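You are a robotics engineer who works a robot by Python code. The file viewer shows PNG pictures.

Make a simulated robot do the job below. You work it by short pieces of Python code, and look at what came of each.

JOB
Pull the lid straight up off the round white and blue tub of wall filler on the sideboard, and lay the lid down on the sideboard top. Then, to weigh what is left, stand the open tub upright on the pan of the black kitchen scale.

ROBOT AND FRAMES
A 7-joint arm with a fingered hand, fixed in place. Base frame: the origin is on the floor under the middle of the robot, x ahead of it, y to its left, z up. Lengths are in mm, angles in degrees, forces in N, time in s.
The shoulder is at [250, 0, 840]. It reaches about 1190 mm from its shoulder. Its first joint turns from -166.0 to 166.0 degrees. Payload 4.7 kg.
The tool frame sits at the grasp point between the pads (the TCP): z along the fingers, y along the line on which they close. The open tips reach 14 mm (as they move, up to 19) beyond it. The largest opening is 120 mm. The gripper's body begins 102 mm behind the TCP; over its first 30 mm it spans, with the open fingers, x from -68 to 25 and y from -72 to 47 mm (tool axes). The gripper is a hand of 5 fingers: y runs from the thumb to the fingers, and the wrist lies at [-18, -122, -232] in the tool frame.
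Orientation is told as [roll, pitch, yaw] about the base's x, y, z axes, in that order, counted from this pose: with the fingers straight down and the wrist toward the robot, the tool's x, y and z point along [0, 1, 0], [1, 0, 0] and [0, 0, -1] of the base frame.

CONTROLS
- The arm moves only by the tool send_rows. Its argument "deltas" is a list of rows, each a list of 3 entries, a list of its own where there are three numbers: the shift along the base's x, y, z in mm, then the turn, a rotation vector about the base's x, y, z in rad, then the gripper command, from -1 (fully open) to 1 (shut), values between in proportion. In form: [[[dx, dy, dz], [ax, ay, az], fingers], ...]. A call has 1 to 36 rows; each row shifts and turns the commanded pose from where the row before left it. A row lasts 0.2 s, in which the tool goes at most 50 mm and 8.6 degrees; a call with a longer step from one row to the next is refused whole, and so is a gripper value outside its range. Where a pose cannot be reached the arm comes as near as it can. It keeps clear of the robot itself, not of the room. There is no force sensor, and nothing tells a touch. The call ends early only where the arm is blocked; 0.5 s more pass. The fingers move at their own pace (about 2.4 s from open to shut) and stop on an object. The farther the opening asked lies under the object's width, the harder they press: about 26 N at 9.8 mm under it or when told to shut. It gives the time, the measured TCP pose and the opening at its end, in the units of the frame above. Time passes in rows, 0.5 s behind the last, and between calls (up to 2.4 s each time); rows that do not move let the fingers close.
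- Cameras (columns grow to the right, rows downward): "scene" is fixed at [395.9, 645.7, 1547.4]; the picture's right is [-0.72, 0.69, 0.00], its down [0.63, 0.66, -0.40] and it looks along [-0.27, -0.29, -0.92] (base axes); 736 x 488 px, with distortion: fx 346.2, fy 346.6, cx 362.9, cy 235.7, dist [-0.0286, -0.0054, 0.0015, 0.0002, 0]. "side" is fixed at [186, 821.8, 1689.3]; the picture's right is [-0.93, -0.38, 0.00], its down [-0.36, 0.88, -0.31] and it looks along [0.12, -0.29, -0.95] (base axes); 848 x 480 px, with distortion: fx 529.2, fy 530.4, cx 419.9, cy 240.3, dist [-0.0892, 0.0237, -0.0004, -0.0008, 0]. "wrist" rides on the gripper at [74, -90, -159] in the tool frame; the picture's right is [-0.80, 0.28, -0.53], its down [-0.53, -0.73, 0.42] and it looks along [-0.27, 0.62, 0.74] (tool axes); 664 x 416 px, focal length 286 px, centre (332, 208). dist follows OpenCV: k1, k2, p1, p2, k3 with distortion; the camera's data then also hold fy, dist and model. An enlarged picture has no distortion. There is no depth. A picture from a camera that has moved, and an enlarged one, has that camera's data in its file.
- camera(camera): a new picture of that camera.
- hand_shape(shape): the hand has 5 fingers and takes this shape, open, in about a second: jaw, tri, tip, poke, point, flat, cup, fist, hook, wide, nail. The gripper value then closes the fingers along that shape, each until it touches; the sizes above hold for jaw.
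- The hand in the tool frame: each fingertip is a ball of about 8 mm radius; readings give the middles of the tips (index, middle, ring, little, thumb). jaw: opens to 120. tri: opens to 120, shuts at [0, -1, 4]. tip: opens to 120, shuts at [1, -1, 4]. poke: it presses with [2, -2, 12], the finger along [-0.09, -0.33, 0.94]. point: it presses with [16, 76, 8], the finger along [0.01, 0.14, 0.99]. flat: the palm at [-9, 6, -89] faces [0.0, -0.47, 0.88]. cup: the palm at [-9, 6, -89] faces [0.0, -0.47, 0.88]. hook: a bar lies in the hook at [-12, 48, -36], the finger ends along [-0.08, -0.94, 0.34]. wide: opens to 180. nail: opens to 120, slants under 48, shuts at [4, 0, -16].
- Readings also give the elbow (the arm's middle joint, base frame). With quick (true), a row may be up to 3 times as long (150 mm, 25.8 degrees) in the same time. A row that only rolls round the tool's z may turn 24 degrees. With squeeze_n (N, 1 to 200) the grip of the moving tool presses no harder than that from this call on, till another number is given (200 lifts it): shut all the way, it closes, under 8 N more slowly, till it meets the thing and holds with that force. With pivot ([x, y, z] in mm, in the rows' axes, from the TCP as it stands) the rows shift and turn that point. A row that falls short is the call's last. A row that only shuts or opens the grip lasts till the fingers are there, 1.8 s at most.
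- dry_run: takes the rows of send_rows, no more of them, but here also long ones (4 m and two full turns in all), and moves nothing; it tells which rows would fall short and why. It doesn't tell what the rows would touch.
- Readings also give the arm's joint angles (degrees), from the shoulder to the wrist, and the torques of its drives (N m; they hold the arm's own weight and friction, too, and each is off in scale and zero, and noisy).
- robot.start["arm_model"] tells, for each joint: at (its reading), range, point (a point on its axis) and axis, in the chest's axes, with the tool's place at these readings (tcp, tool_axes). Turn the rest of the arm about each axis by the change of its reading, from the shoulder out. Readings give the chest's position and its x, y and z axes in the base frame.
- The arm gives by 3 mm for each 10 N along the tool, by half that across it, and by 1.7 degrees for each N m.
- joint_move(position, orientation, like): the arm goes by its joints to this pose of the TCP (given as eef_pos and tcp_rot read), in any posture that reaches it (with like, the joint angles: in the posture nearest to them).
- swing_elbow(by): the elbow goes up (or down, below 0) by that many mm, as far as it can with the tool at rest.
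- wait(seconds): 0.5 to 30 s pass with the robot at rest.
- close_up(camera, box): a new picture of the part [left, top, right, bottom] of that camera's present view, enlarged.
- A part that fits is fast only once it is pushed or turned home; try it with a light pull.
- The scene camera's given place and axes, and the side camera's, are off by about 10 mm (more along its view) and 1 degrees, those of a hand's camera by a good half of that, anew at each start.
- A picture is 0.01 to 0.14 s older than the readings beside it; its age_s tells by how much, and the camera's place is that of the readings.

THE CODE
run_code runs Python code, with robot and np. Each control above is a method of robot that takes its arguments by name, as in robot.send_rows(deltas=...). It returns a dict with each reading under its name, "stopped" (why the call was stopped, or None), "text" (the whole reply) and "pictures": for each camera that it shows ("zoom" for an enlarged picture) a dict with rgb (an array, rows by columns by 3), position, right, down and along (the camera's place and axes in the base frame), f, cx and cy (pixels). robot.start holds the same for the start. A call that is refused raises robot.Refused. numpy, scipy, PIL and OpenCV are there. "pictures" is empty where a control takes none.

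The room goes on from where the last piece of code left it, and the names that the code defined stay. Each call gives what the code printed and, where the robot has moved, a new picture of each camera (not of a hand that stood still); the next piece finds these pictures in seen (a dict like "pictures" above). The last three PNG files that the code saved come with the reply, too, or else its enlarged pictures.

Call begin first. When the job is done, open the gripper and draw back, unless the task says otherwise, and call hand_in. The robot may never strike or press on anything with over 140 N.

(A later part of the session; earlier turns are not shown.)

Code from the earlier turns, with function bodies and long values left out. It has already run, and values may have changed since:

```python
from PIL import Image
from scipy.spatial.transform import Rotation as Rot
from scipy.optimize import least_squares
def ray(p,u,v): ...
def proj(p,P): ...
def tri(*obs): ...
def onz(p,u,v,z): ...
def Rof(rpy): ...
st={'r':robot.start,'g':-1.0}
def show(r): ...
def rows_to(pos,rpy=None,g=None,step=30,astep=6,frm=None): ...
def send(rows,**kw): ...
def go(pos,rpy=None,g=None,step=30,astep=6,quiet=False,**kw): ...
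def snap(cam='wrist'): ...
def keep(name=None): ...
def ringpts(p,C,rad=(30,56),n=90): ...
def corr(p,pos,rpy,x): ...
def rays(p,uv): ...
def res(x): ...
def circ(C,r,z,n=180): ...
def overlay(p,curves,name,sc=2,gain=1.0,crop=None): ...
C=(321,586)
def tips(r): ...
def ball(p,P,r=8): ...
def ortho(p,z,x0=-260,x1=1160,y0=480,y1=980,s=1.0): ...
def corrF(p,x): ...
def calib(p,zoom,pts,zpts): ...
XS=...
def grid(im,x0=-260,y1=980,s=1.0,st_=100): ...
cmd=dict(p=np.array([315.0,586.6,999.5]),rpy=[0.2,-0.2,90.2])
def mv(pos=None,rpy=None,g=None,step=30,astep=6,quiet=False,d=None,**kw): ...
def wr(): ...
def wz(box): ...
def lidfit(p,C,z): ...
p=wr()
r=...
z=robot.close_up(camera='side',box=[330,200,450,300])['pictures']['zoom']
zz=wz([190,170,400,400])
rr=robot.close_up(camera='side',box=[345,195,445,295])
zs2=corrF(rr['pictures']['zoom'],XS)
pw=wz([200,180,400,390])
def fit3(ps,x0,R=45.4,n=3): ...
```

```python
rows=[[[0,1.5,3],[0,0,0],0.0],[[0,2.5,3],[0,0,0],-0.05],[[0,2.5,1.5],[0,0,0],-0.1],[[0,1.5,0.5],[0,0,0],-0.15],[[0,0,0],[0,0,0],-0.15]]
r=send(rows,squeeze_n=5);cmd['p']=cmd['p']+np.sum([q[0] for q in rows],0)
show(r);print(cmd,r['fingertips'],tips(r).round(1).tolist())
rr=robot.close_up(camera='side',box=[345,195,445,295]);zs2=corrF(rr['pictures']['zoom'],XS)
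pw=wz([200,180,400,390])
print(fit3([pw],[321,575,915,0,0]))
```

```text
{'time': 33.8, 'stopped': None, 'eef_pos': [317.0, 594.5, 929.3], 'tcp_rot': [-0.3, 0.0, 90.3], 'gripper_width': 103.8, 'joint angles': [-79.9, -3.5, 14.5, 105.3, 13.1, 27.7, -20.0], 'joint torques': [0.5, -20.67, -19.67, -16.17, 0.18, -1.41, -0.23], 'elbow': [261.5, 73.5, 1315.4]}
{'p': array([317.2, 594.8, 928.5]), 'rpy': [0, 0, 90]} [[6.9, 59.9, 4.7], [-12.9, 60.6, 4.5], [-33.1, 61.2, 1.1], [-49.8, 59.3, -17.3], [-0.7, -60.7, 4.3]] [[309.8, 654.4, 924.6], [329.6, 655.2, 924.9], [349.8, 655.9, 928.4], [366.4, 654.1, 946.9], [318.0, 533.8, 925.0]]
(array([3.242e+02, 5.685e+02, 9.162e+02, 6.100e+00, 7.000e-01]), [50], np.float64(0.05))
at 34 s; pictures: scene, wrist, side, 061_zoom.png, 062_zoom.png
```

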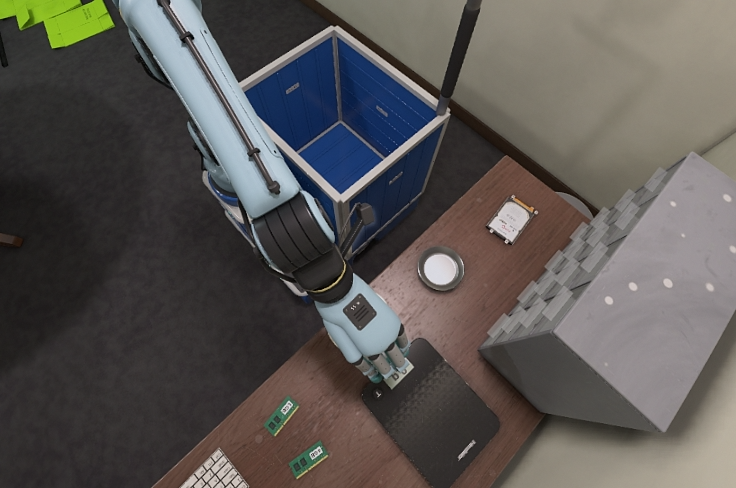

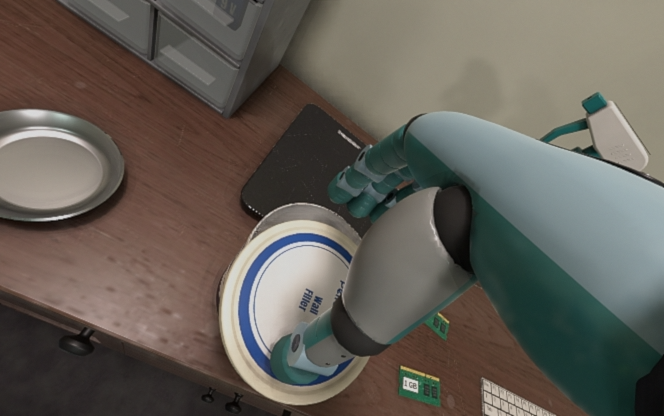

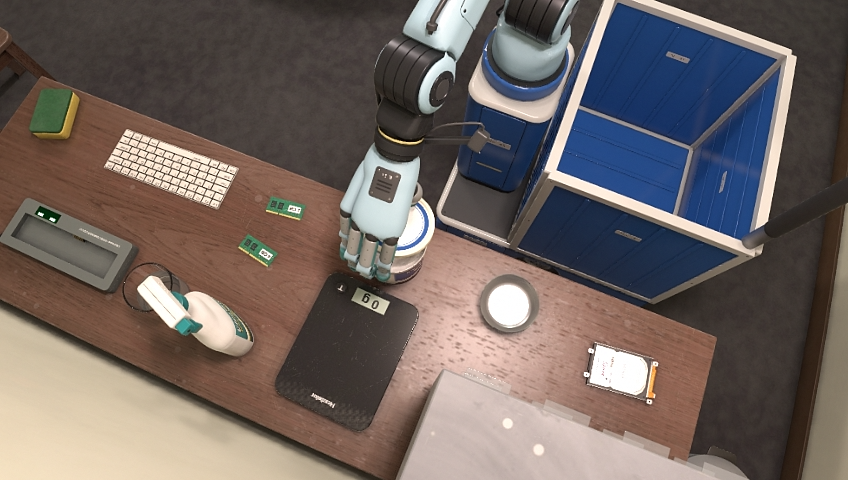

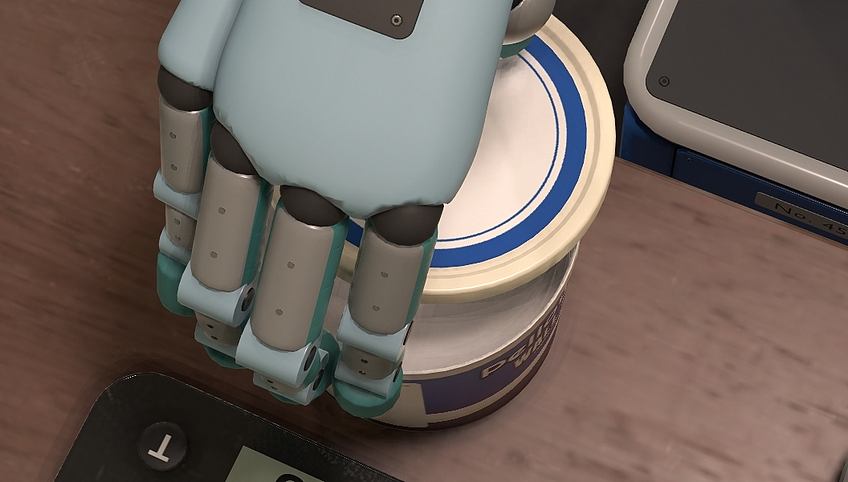

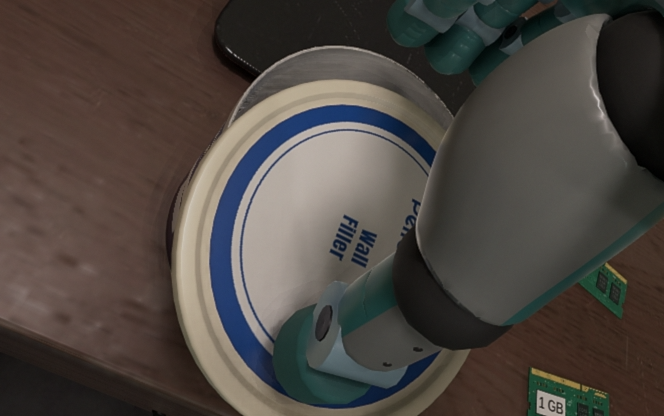

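```python
r=mv(d=[0,0,12],step=4,quiet=True)
r=mv([330,560,985],g=-0.6,step=15)
pA=wr();print(fit3([pA],[324,568,916,0,0]))
r=mv([400,520,985],step=20)
pB=wr();print(fit3([pB],[324,568,916,0,0]))
rr=robot.close_up(camera='side',box=[345,185,445,285]);zs2=corrF(rr['pictures']['zoom'],XS)
print(fit3([pA,pB],[324,568,916,0,0]),fit3([pA,pB,zs2],[324,568,916,0,0]))
uv=proj(pB,[322,580,880])[0]
pw=wz([int(uv[0]-100),int(uv[1]-90),int(uv[0]+100),int(uv[1]+90)])
```

```text
{'time': 36.2, 'stopped': None, 'eef_pos': [329.5, 559.8, 984.6], 'tcp_rot': [-0.3, -0.1, 90.3], 'gripper_width': 145.0, 'joint angles': [-77.5, -7.9, 11.9, 105.4, 13.2, 34.8, -21.2], 'joint torques': [0.61, -17.38, -18.85, -17.14, 0.18, -1.36, -0.12], 'elbow': [255.4, 26.3, 1322.1]}
tips [[322.2, 640.1, 988.6], [342.5, 640.9, 987.9], [362.7, 640.7, 992.7], [379.4, 637.9, 1015.2], [330.5, 479.0, 989.8]]
(array([324.8, 568.9, 913.7,   7.4,   1. ]), [90], np.float64(0.05))
{'time': 37.7, 'stopped': None, 'eef_pos': [398.9, 520.4, 985.7], 'tcp_rot': [-0.1, 0.0, 90.2], 'gripper_width': 145.0, 'joint angles': [-67.2, -10.4, 12.9, 107.0, 22.5, 37.8, -36.9], 'joint torques': [-0.05, -15.85, -18.21, -16.99, 0.44, -1.03, -0.17], 'elbow': [253.5, 6.7, 1320.1]}
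tips [[391.7, 600.7, 989.6], [412.0, 601.4, 988.8], [432.3, 601.2, 993.6], [449.1, 598.5, 1016.0], [399.8, 439.6, 991.0]]
(array([323.6, 569.3, 913.7,   7.6,   1.2]), [90], np.float64(0.05))
(array([324. , 568.3, 915.6,   6.3,   1.4]), [90, 90], np.float64(0.14)) (array([3.247e+02, 5.698e+02, 9.119e+02, 8.400e+00, 5.000e-01]), [90, 90, 90], np.float64(0.23))
at 38 s; pictures: scene, wrist, side, 069_zoom.png, 070_zoom.png
```

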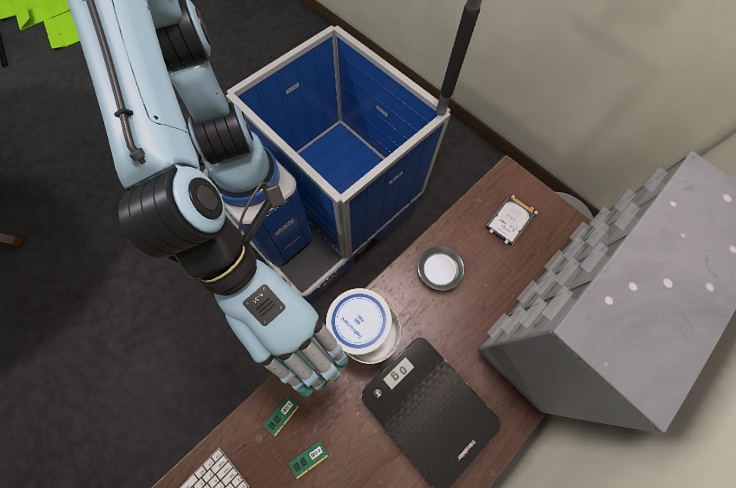

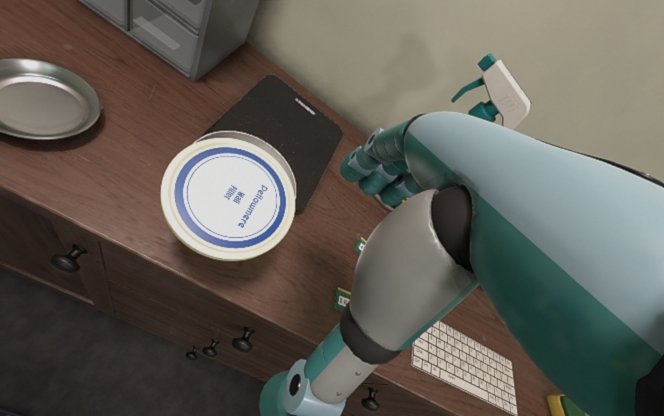

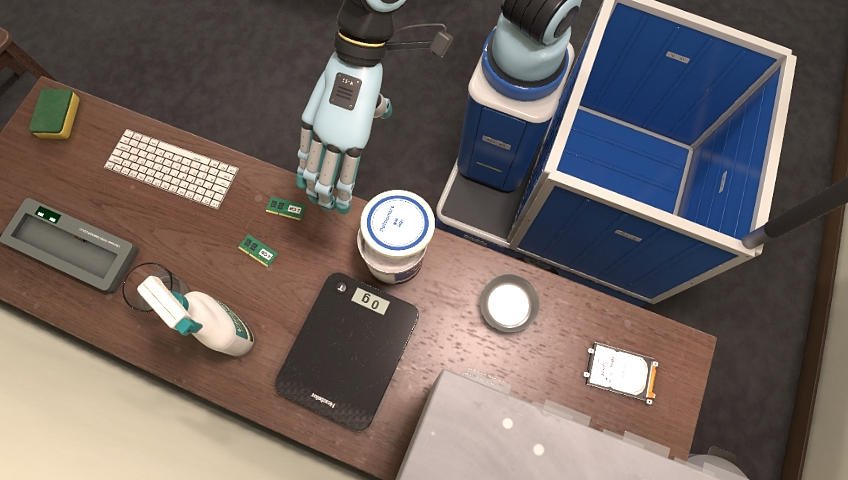

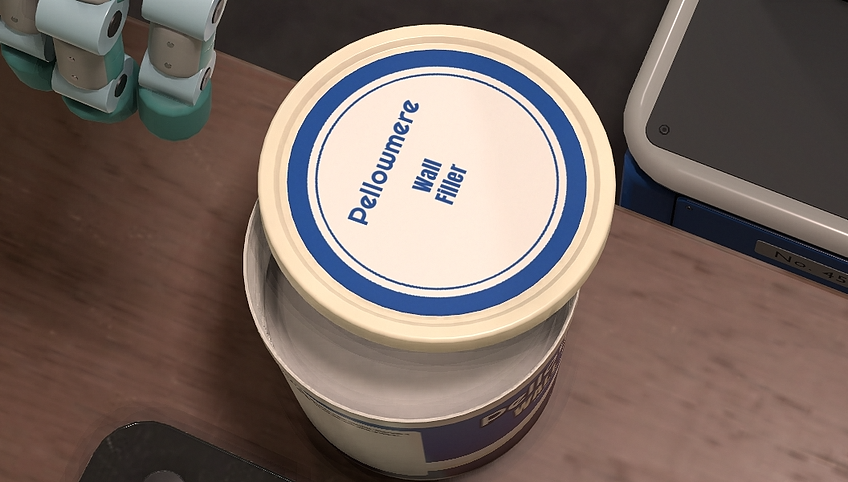

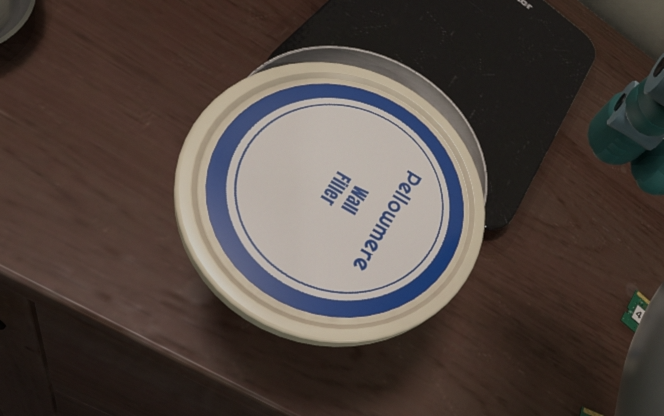

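```python
rp=[2.5,-9,90];Rt=Rof(rp);tg=np.array([319.2,569.6,910.8])
r=mv(tg-60*Rt[:,2],rp,g=-0.55,step=20)
r=mv(tg-20*Rt[:,2],step=10)
p=wr();print(fit3([p],[324,569,914,7,1]))
r=mv(tg,step=5)
p=wr();L=fit3([p],[324,569,914,7,1]);print(L)
print('lid in tool',(Rof(r['tcp_rot']).T@(L[0][:3]-r['eef_pos'])).round(1),r['fingertips'])
rr=robot.close_up(camera='side',box=[345,185,445,285])
```

```text
{'time': 39.3, 'stopped': None, 'eef_pos': [322.2, 558.9, 969.8], 'tcp_rot': [2.1, -8.6, 90.0], 'gripper_width': 139.1, 'joint angles': [-76.2, -12.8, 16.3, 110.7, 29.3, 24.1, -35.7], 'joint torques': [0.48, -16.21, -17.69, -16.92, 0.29, -1.43, -0.18], 'elbow': [250.1, 4.2, 1318.4]}
tips [[315.3, 635.8, 983.4], [334.6, 636.5, 982.7], [355.4, 635.1, 985.5], [374.3, 630.5, 1007.6], [322.3, 480.2, 961.4]]
{'time': 40.7, 'stopped': None, 'eef_pos': [321.2, 567.5, 930.3], 'tcp_rot': [2.2, -8.6, 90.2], 'gripper_width': 139.0, 'joint angles': [-76.7, -12.3, 20.2, 111.2, 35.4, 19.6, -41.9], 'joint torques': [0.94, -16.94, -19.06, -16.52, 0.36, -1.26, -0.2], 'elbow': [254.4, 22.6, 1312.9]}
tips [[314.0, 644.4, 943.9], [333.3, 645.2, 943.2], [354.1, 643.8, 945.9], [373.1, 639.3, 968.1], [321.6, 488.8, 921.9]]
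(array([325.7, 569.5, 913.1,   7.8,   1.1]), [60], np.float64(0.04))
{'time': 42.1, 'stopped': None, 'eef_pos': [318.3, 569.9, 910.7], 'tcp_rot': [2.2, -8.6, 90.1], 'gripper_width': 139.0, 'joint angles': [-77.0, -10.8, 19.8, 112.8, 40.1, 17.3, -46.7], 'joint torques': [0.14, -16.47, -19.11, -15.87, 0.34, -1.15, -0.29], 'elbow': [259.4, 34.7, 1314.2]}
tips [[311.2, 646.8, 924.3], [330.5, 647.6, 923.6], [351.3, 646.2, 926.3], [370.3, 641.7, 948.5], [318.6, 491.2, 902.3]]
(array([326. , 568.3, 913.1,   7.6,   1. ]), [54], np.float64(0.05))
lid in tool [-7.6 -1.2 -2.9] [[7.0, 78.1, -1.7], [-12.3, 78.7, -1.6], [-33.0, 77.7, -5.3], [-51.1, 76.5, -28.6], [0.0, -79.1, -3.5]]
at 42 s; pictures: scene, wrist, side, 077_zoom.png
```

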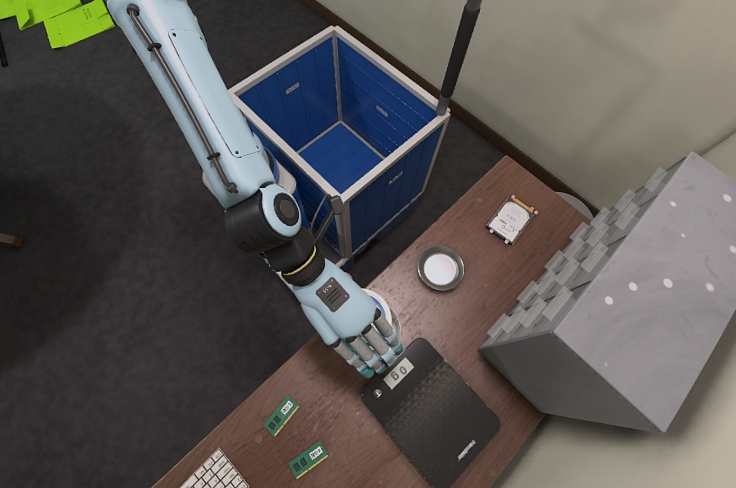

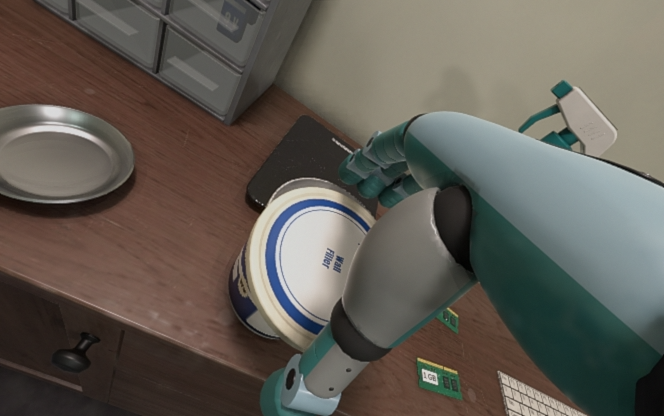

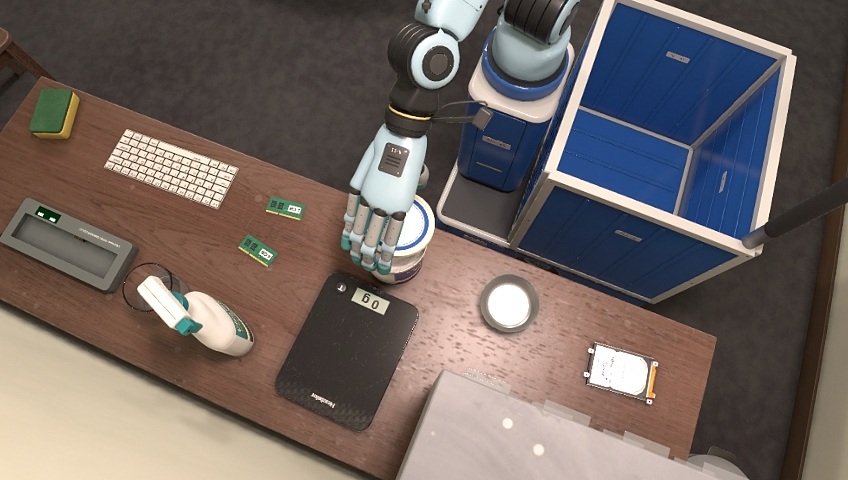

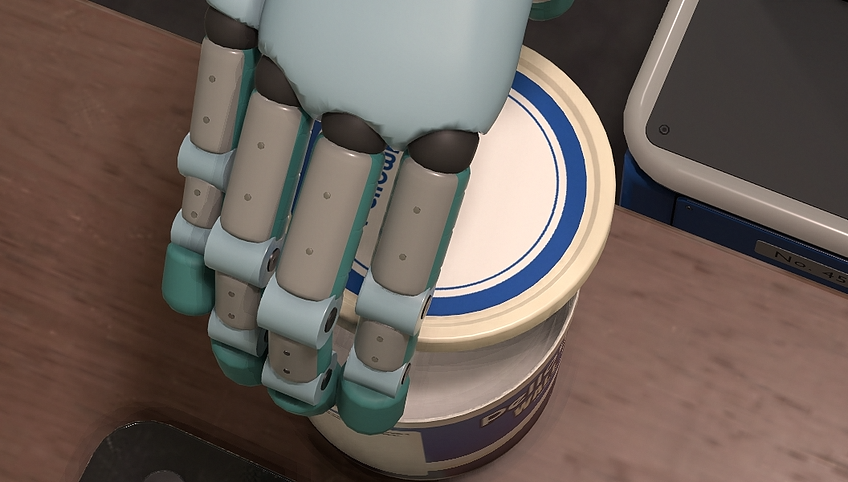

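```python
r=mv(d=[2,-0.3,-0.6],quiet=True)
r=send([[[0,0,0],[0,0,0],1]]*5,squeeze_n=6)
show(r);print(r['fingertips'])
r=robot.wait(seconds=1);st['r']=r;show(r);print(r['fingertips'])
def lidtool(x0):
    p=wr();L=fit3([p],x0);r=st['r'];print(L,'lid in tool',(Rof(r['tcp_rot']).T@(L[0][:3]-r['eef_pos'])).round(1));return L[0]
L=lidtool([325,569,913,7,1])
rr=robot.close_up(camera='side',box=[345,185,445,285]);pw=wz([220,160,420,410])
```

```text
{'time': 44.7, 'stopped': None, 'eef_pos': [321.1, 568.4, 911.1], 'tcp_rot': [2.2, -8.6, 90.1], 'gripper_width': 114.9, 'joint angles': [-76.6, -10.9, 20.0, 112.7, 40.4, 17.6, -47.2], 'joint torques': [0.55, -15.53, -18.1, -15.2, 0.04, -0.92, -0.2], 'elbow': [258.2, 34.5, 1311.8]}
[[7.4, 66.1, 4.2], [-12.8, 65.0, 5.1], [-32.9, 59.8, 0.0], [-51.2, 59.4, -19.7], [-0.2, -67.1, 2.9]]
{'time': 45.7, 'stopped': None, 'eef_pos': [321.1, 568.3, 911.0], 'tcp_rot': [2.2, -8.6, 90.1], 'gripper_width': 114.9, 'joint angles': [-76.6, -10.8, 20.0, 112.7, 40.3, 17.6, -47.2], 'joint torques': [0.43, -16.18, -17.95, -15.25, 0.21, -1.03, -0.25], 'elbow': [258.2, 34.5, 1311.8]}
[[7.4, 66.1, 4.2], [-12.8, 65.0, 5.1], [-32.9, 59.8, 0.0], [-51.2, 59.4, -19.7], [-0.2, -67.1, 2.9]]
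(array([326.1, 568.8, 913.9,   7.5,   1.3]), [52], np.float64(0.07)) lid in tool [-4.9  0.9 -3. ]
at 46 s; pictures: scene, wrist, side, 083_zoom.png, 084_zoom.png
```

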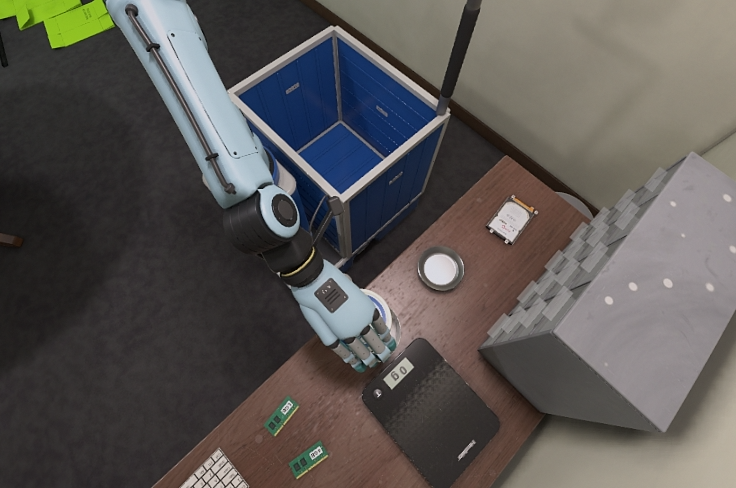

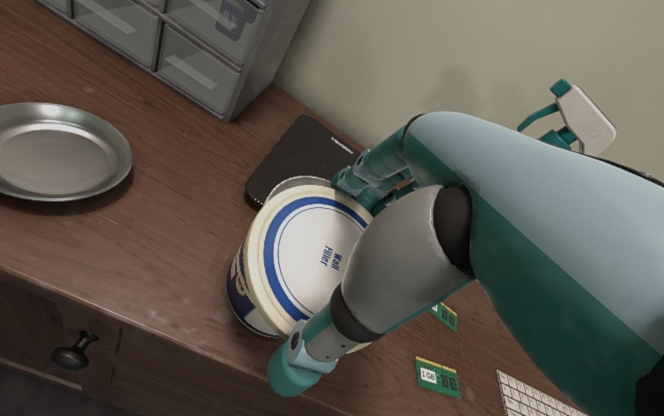

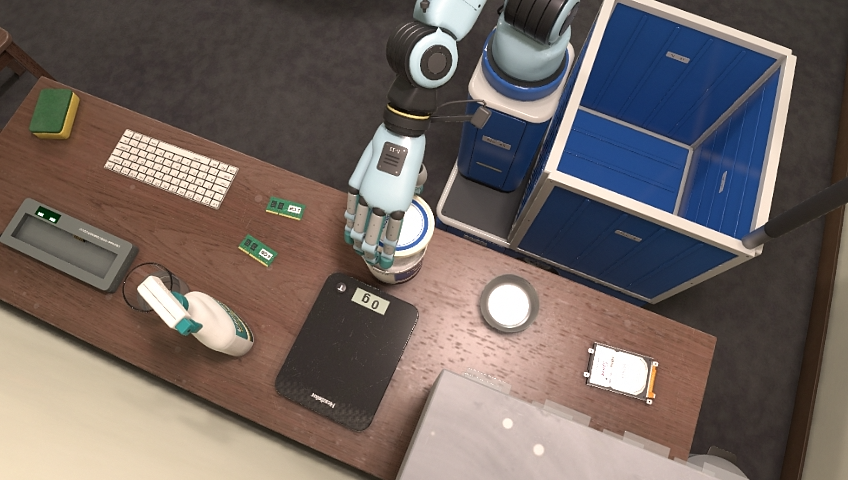

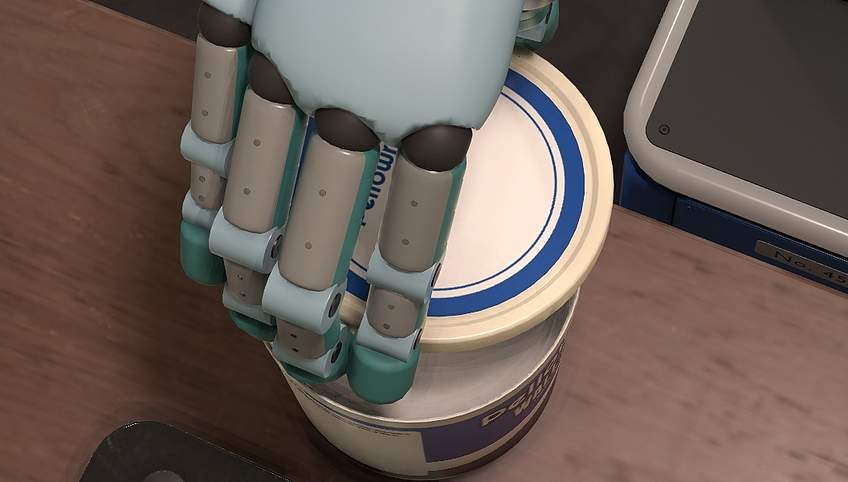

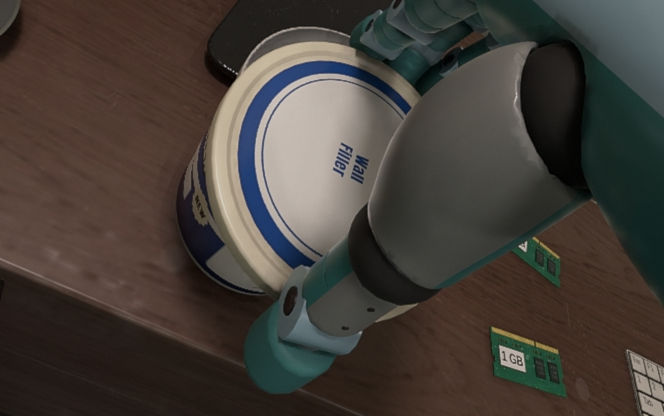

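```python
r=mv(d=[0,0,6],step=1.5,g=1);print(r['fingertips'])
L=lidtool([326,569,919,7,1])
if r['gripper_width']>112 and L[2]>916.5:
    r=mv(d=[0,0,20],step=3,g=1);print(r['fingertips'])
    L=lidtool([326,569,939,7,1])
rr=robot.close_up(camera='side',box=[345,185,445,285]);pw=wz([220,160,420,410])
```

```text
{'time': 46.9, 'stopped': None, 'eef_pos': [321.2, 570.2, 916.3], 'tcp_rot': [2.2, -8.6, 90.2], 'gripper_width': 114.9, 'joint angles': [-76.6, -10.8, 19.4, 112.7, 39.4, 18.0, -46.2], 'joint torques': [0.51, -16.48, -19.17, -16.52, 0.27, -1.07, -0.15], 'elbow': [257.5, 32.0, 1315.5]}
tips [[313.3, 636.3, 921.6], [333.6, 635.3, 920.5], [353.9, 629.6, 924.0], [372.9, 626.5, 942.7], [321.5, 504.3, 903.4]]
[[7.5, 66.2, 4.9], [-12.8, 65.0, 5.1], [-32.9, 59.8, 0.0], [-51.2, 59.4, -19.7], [-0.2, -67.1, 2.9]]
(array([326.7, 569.6, 916.8,   8.4,  -1.3]), [51], np.float64(0.06)) lid in tool [-5.5 -0.5 -0.8]
{'time': 48.7, 'stopped': None, 'eef_pos': [321.8, 569.5, 935.9], 'tcp_rot': [2.2, -8.6, 90.1], 'gripper_width': 114.8, 'joint angles': [-76.6, -10.4, 16.9, 112.3, 35.0, 20.0, -41.5], 'joint torques': [0.44, -16.31, -19.04, -16.68, 0.23, -1.15, -0.21], 'elbow': [254.5, 25.1, 1318.3]}
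tips [[314.0, 635.6, 941.2], [334.8, 633.7, 940.3], [354.6, 628.9, 943.6], [373.6, 625.7, 962.3], [322.3, 503.6, 922.7]]
[[7.5, 66.2, 4.9], [-13.3, 64.1, 4.7], [-32.9, 59.8, 0.0], [-51.2, 59.4, -19.7], [-0.5, -67.1, 3.2]]
(array([325.9, 569.5, 939.4,   7.7,  -1.5]), [51], np.float64(0.05)) lid in tool [-4.   0.5 -3.6]
at 49 s; pictures: scene, wrist, side, 090_zoom.png, 091_zoom.png
```

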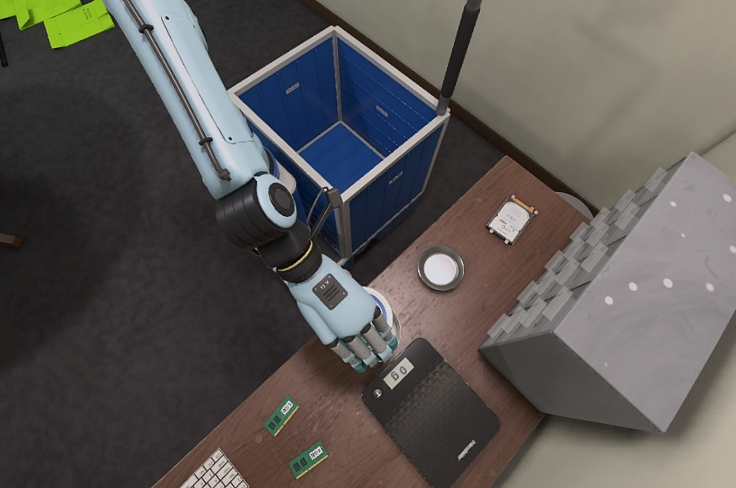

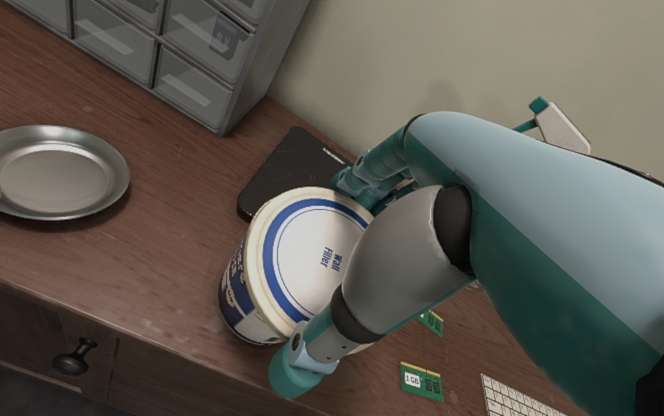

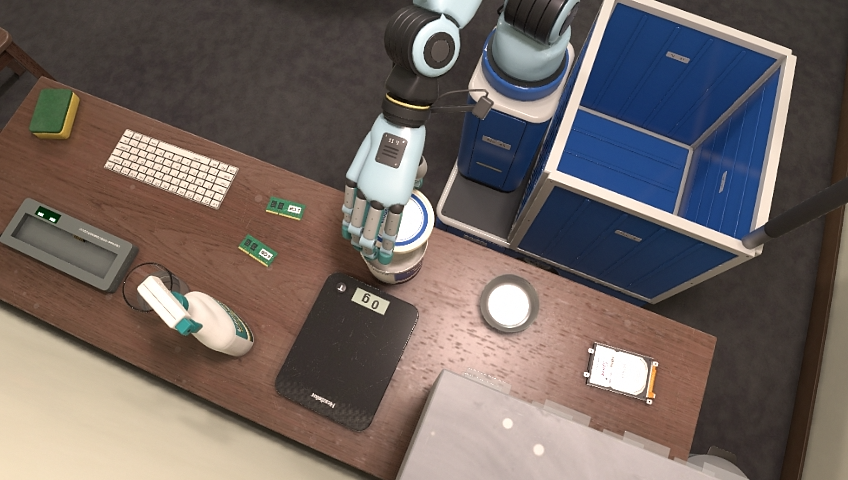

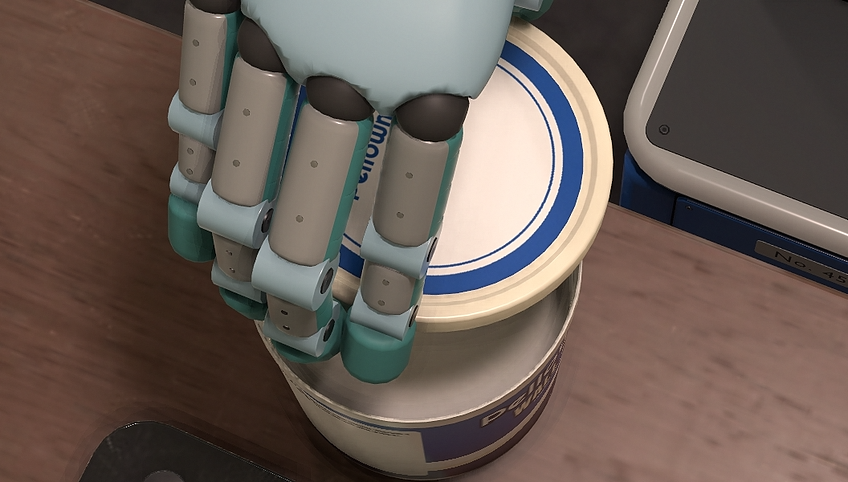

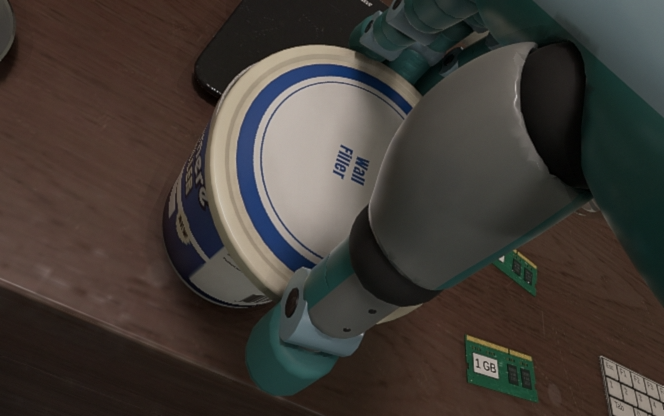

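```python
r=mv(d=[0,0,14],step=7,quiet=True)
r=mv([443,590,950],[3,-1,90],step=14,astep=1.5)
L=lidtool([448,590,953,0,0])
print(robot.dry_run(deltas=rows_to([441,590,812],[3,-1,90],frm=(cmd['p'],cmd['rpy'])))['text'])
r=mv([443,590,850],step=10)
L=lidtool([448,590,853,0,0])
p=wr()
rr=robot.close_up(camera='side',box=[250,160,450,290]);zz=corrF(rr['pictures']['zoom'],XS)
overlay(zz,[circ(L,57.5,800),circ((322,596),54.5,908),circ(L,57.5,L[2])],'o1.png',sc=1)
```

```text
{'time': 52.0, 'stopped': None, 'eef_pos': [442.5, 589.6, 951.1], 'tcp_rot': [2.8, -0.8, 90.2], 'gripper_width': 114.5, 'joint angles': [-64.4, 0.1, 13.8, 99.2, 30.4, 36.6, -44.6], 'joint torques': [0.31, -22.82, -19.83, -16.41, 0.51, -1.05, -0.17], 'elbow': [291.6, 90.9, 1309.9]}
tips [[435.2, 654.8, 947.0], [455.3, 653.8, 946.7], [475.2, 649.5, 950.3], [494.4, 648.9, 969.1], [442.4, 522.8, 947.3]]
(array([4.463e+02, 5.908e+02, 9.522e+02, 5.000e-01, 3.900e+00]), [54], np.float64(0.05)) lid in tool [-3.7  1.2 -1.3]
every row is in reach
fingertips at the last pose, as now bent (base frame): [[433.0, 655.0, 809.0], [453.0, 654.0, 808.0], [474.0, 650.0, 812.0], [492.0, 650.0, 830.0], [440.0, 523.0, 809.0]]
{'time': 54.6, 'stopped': None, 'eef_pos': [442.0, 590.2, 851.3], 'tcp_rot': [2.7, -0.8, 90.2], 'gripper_width': 113.8, 'joint angles': [-64.5, 0.8, 21.6, 102.5, 41.6, 26.9, -57.8], 'joint torques': [0.52, -24.83, -21.24, -15.08, 0.59, -0.76, -0.27], 'elbow': [310.3, 123.5, 1294.8]}
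tips [[434.7, 655.4, 847.2], [454.8, 654.4, 846.9], [474.7, 650.1, 850.6], [493.9, 649.5, 869.4], [441.9, 523.4, 847.5]]
(array([448.3, 590.5, 851.6,   0.9,   2.7]), [54], np.float64(0.06)) lid in tool [-6.3  0.3 -0.6]
at 55 s; pictures: scene, wrist, side, o1.png
```

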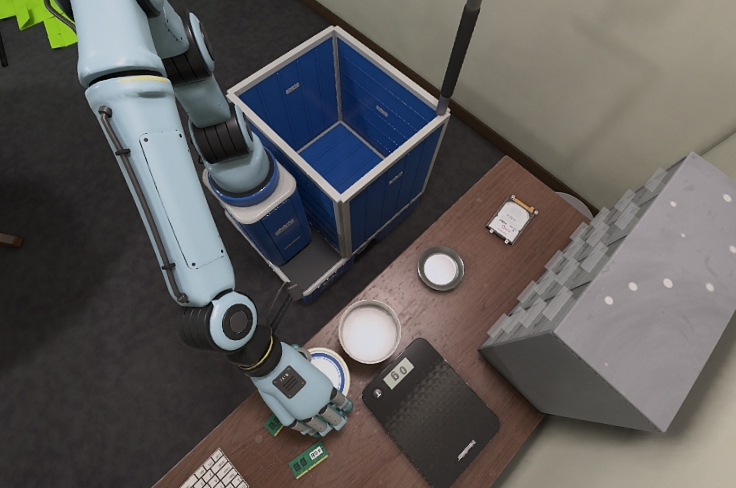

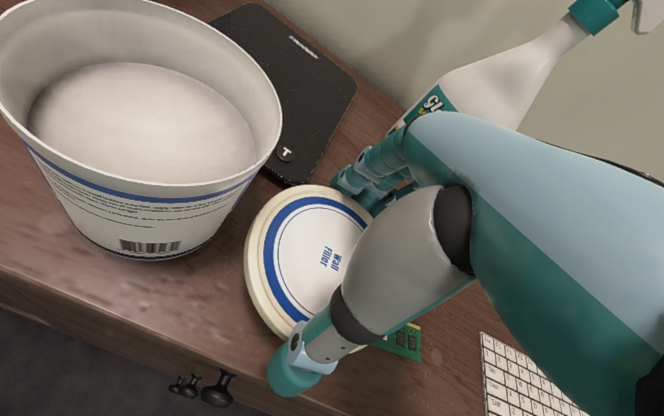

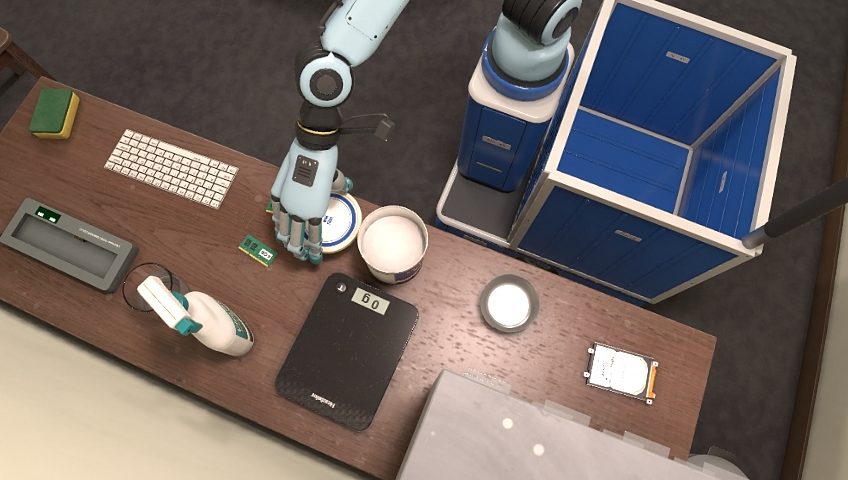

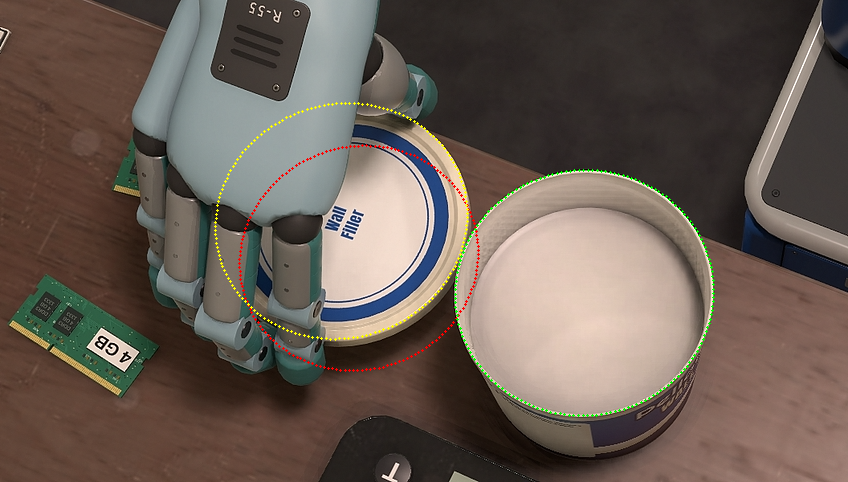

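```python
r=mv([440,593,818],[1.5,-1,90],step=8)
L=lidtool([445,593,820,0,0])
for i in range(3):
    r=mv(d=[0,0,-2],quiet=True);print(cmd['p'],r['eef_pos'],r['joint torques'],r['gripper_width'])
    if r['joint torques'][3]>-13.3: break
L=lidtool([445,593,814,0,0])
rr=robot.close_up(camera='side',box=[260,170,400,290]);pw=wz([220,160,420,410])
```

```text
{'time': 56.0, 'stopped': None, 'eef_pos': [439.6, 594.5, 817.4], 'tcp_rot': [1.3, -0.9, 90.3], 'gripper_width': 113.8, 'joint angles': [-65.4, 1.0, 24.8, 102.8, 45.1, 22.8, -62.0], 'joint torques': [-0.18, -24.46, -21.16, -15.44, 0.46, -0.74, -0.24], 'elbow': [314.7, 135.3, 1287.7]}
tips [[432.3, 659.7, 813.3], [452.5, 658.7, 813.4], [472.2, 654.5, 817.6], [490.9, 653.9, 836.9], [439.7, 527.8, 813.5]]
(array([4.442e+02, 5.936e+02, 8.212e+02, 7.000e-01, 1.400e+00]), [54], np.float64(0.05)) lid in tool [-4.5 -0.9 -3.9]
[440. 593. 816.] [439.6, 592.5, 816.6] [0.74, -24.28, -21.31, -15.55, 0.51, -0.69, -0.23] 113.8
[440. 593. 814.] [440.3, 593.8, 815.1] [0.34, -24.84, -21.83, -15.26, 0.52, -0.62, -0.2] 113.8
[440. 593. 812.] [439.4, 593.9, 814.0] [0.27, -24.03, -20.79, -14.47, 0.36, -0.58, -0.2] 114.8
(array([4.446e+02, 5.934e+02, 8.151e+02, 7.000e-01, 1.100e+00]), [54], np.float64(0.05)) lid in tool [-5.2 -0.5 -1.2]
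at 58 s; pictures: scene, wrist, side, 108_zoom.png, 109_zoom.png
```

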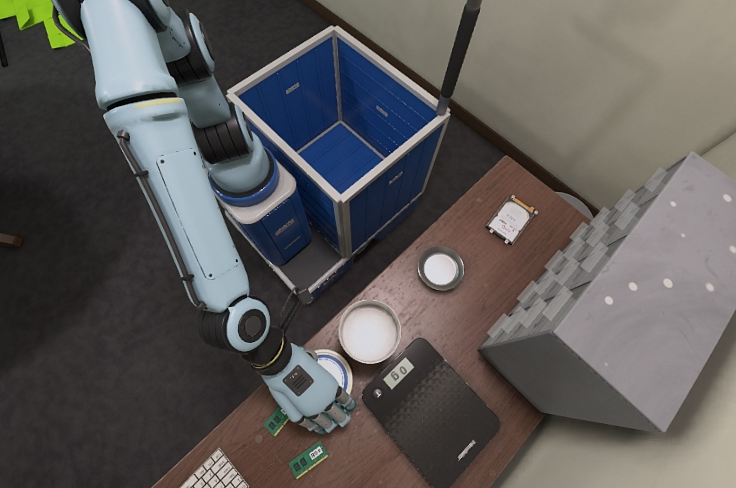

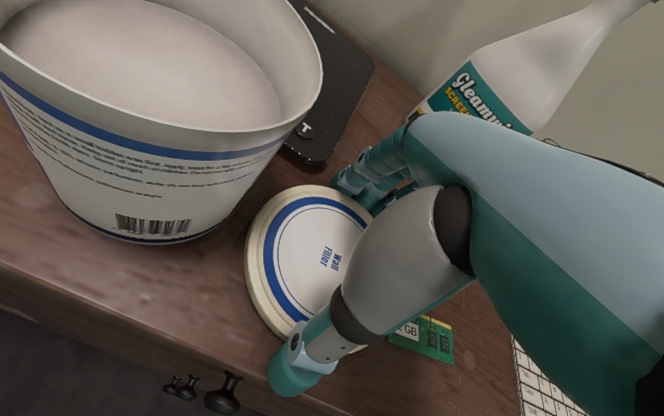

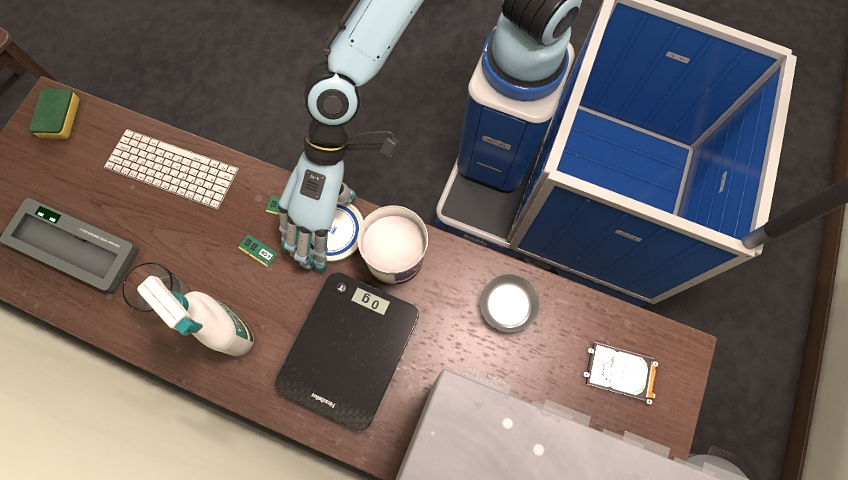

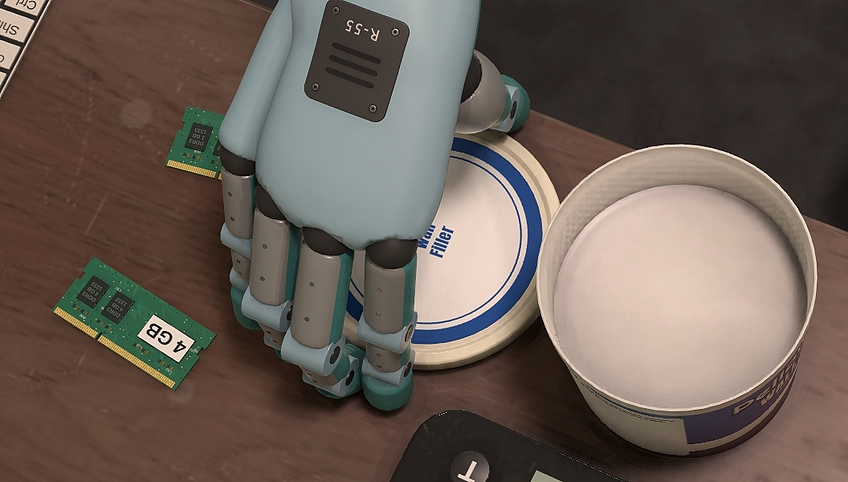

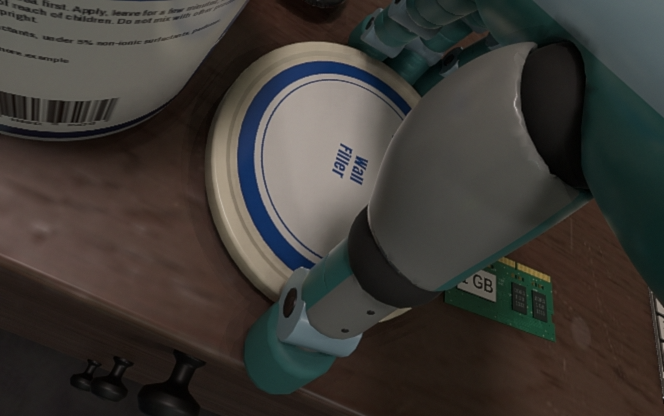

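```python
r=send([[[0,0,0],[0,0,0],g] for g in (-0.3,-0.33,-0.38,-0.43,-0.48,-0.48)])
show(r);print(r['fingertips'])
L=lidtool([445,593,809,0,0])
r=mv(d=[0,0,30],step=6,quiet=True)
r=mv([440,590,975],[0,0,90],step=25)
L=lidtool([445,593,809,0,0])
rr=robot.close_up(camera='scene',box=[270,280,420,440])
```

```text
{'time': 66.4, 'stopped': None, 'eef_pos': [439.6, 593.1, 813.2], 'tcp_rot': [1.3, -0.9, 90.3], 'gripper_width': 128.3, 'joint angles': [-65.5, 1.1, 25.5, 102.6, 46.2, 22.4, -63.2], 'joint torques': [0.4, -24.77, -21.5, -14.93, 0.37, -0.6, -0.24], 'elbow': [314.4, 136.1, 1282.4]}
[[6.9, 72.5, 1.8], [-12.9, 75.4, 0.8], [-32.3, 74.8, -3.0], [-50.9, 73.1, -27.2], [0.0, -75.7, -0.9]]
(array([4.440e+02, 5.933e+02, 8.081e+02, 2.000e-01, 4.000e-01]), [57], np.float64(0.03)) lid in tool [-4.5  0.1  5. ]
{'time': 69.7, 'stopped': None, 'eef_pos': [439.3, 589.1, 976.0], 'tcp_rot': [0.0, 0.0, 90.2], 'gripper_width': 128.4, 'joint angles': [-66.1, -0.6, 12.6, 97.6, 23.4, 38.2, -38.4], 'joint torques': [0.27, -21.96, -20.22, -16.94, 0.38, -1.04, -0.14], 'elbow': [283.2, 82.4, 1312.6]}
tips [[432.1, 661.6, 974.2], [451.9, 664.5, 975.2], [471.5, 665.1, 979.3], [489.9, 662.4, 1003.2], [439.6, 513.4, 976.9]]
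(array([4.443e+02, 5.955e+02, 8.072e+02, 2.000e-01, 3.000e-01]), [90], np.float64(0.06)) lid in tool [ -5.    6.4 168.8]
at 70 s; pictures: scene, wrist, side, 116_zoom.png
```

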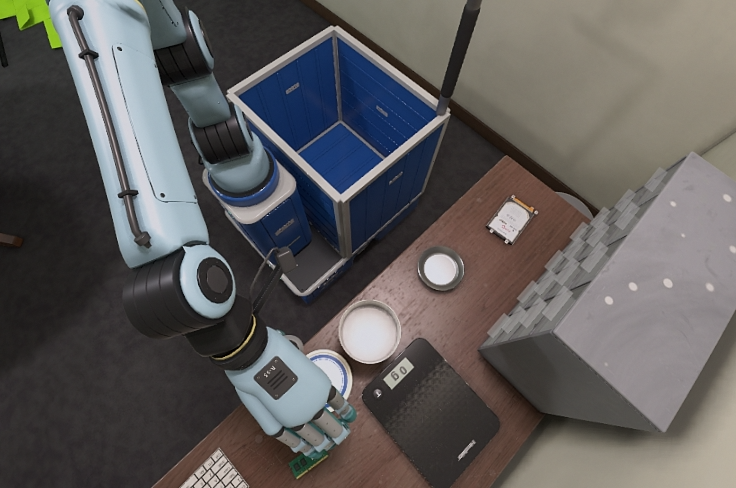

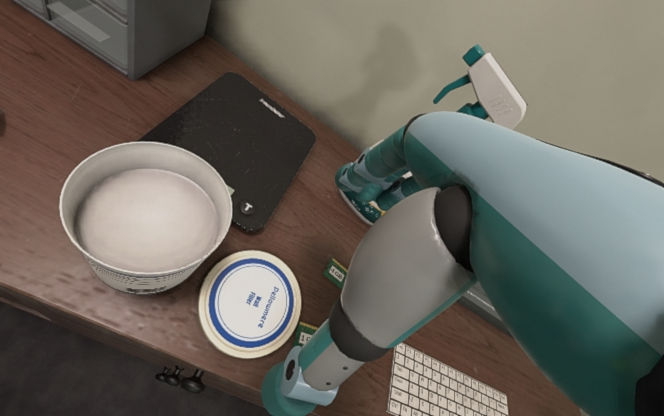

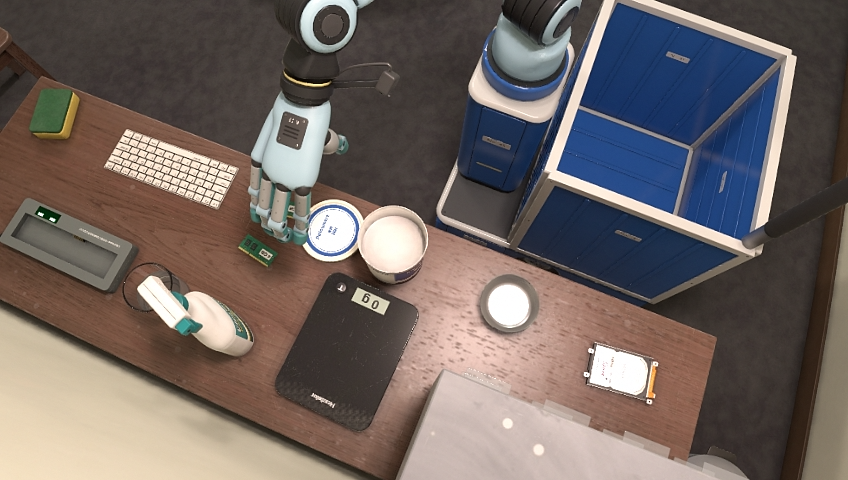

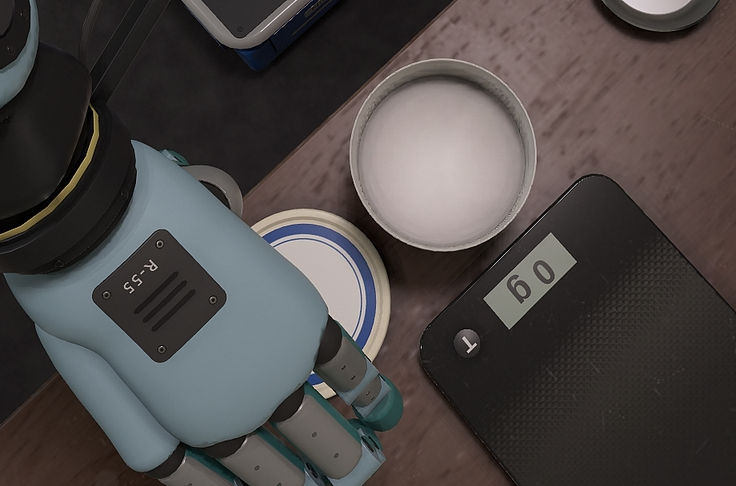

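```python
p=wr()
overlay(p,[circ((322,596),54.5,908),circ((322,596),48.5,800)],'o1.png',sc=4,crop=[40,120,260,310])
r=mv([340,540,1010],g=-0.17,step=25);r=send([[[0,0,0],[0,0,0],-0.17]]*3);print(r['gripper_width'],r['fingertips'])
p=wr();R=Rof(r['tcp_rot']);P0=np.array(r['eef_pos'])
def tl(x,y,z): return P0+np.c_[x,y,z]@R.T
zz_=np.arange(-100,21,2.);cur=[]
for y in (-80,-70,-60,-50,-40): cur.append(tl(0*zz_,0*zz_+y,zz_))
yy=np.arange(-85,-30,1.)
cur.append(np.vstack([tl(0*yy,yy,0*yy+z) for z in (0,-20,-40,-60)]))
overlay(p,cur,'o2.png',sc=4,crop=[240,200,480,416],gain=1.3)
```

```text
{'time': 71.3, 'stopped': None, 'eef_pos': [339.2, 541.1, 1011.0], 'tcp_rot': [0.0, 0.0, 90.1], 'gripper_width': 102.2, 'joint angles': [-75.6, -10.2, 11.3, 105.0, 13.9, 38.5, -22.7], 'joint torques': [0.27, -16.0, -18.01, -17.17, 0.29, -1.26, -0.26], 'elbow': [250.9, 6.8, 1322.1]}
tips [[332.7, 601.1, 1006.8], [351.3, 601.9, 1005.5], [371.1, 604.0, 1011.8], [389.9, 601.0, 1030.7], [339.7, 479.3, 1007.9]]
102.2 [[7.2, 60.8, 3.8], [-12.2, 60.8, 5.5], [-32.0, 62.8, -0.8], [-50.8, 59.8, -19.7], [-0.4, -61.8, 3.1]]
at 72 s; pictures: scene, wrist, side, o1.png, o2.png
```

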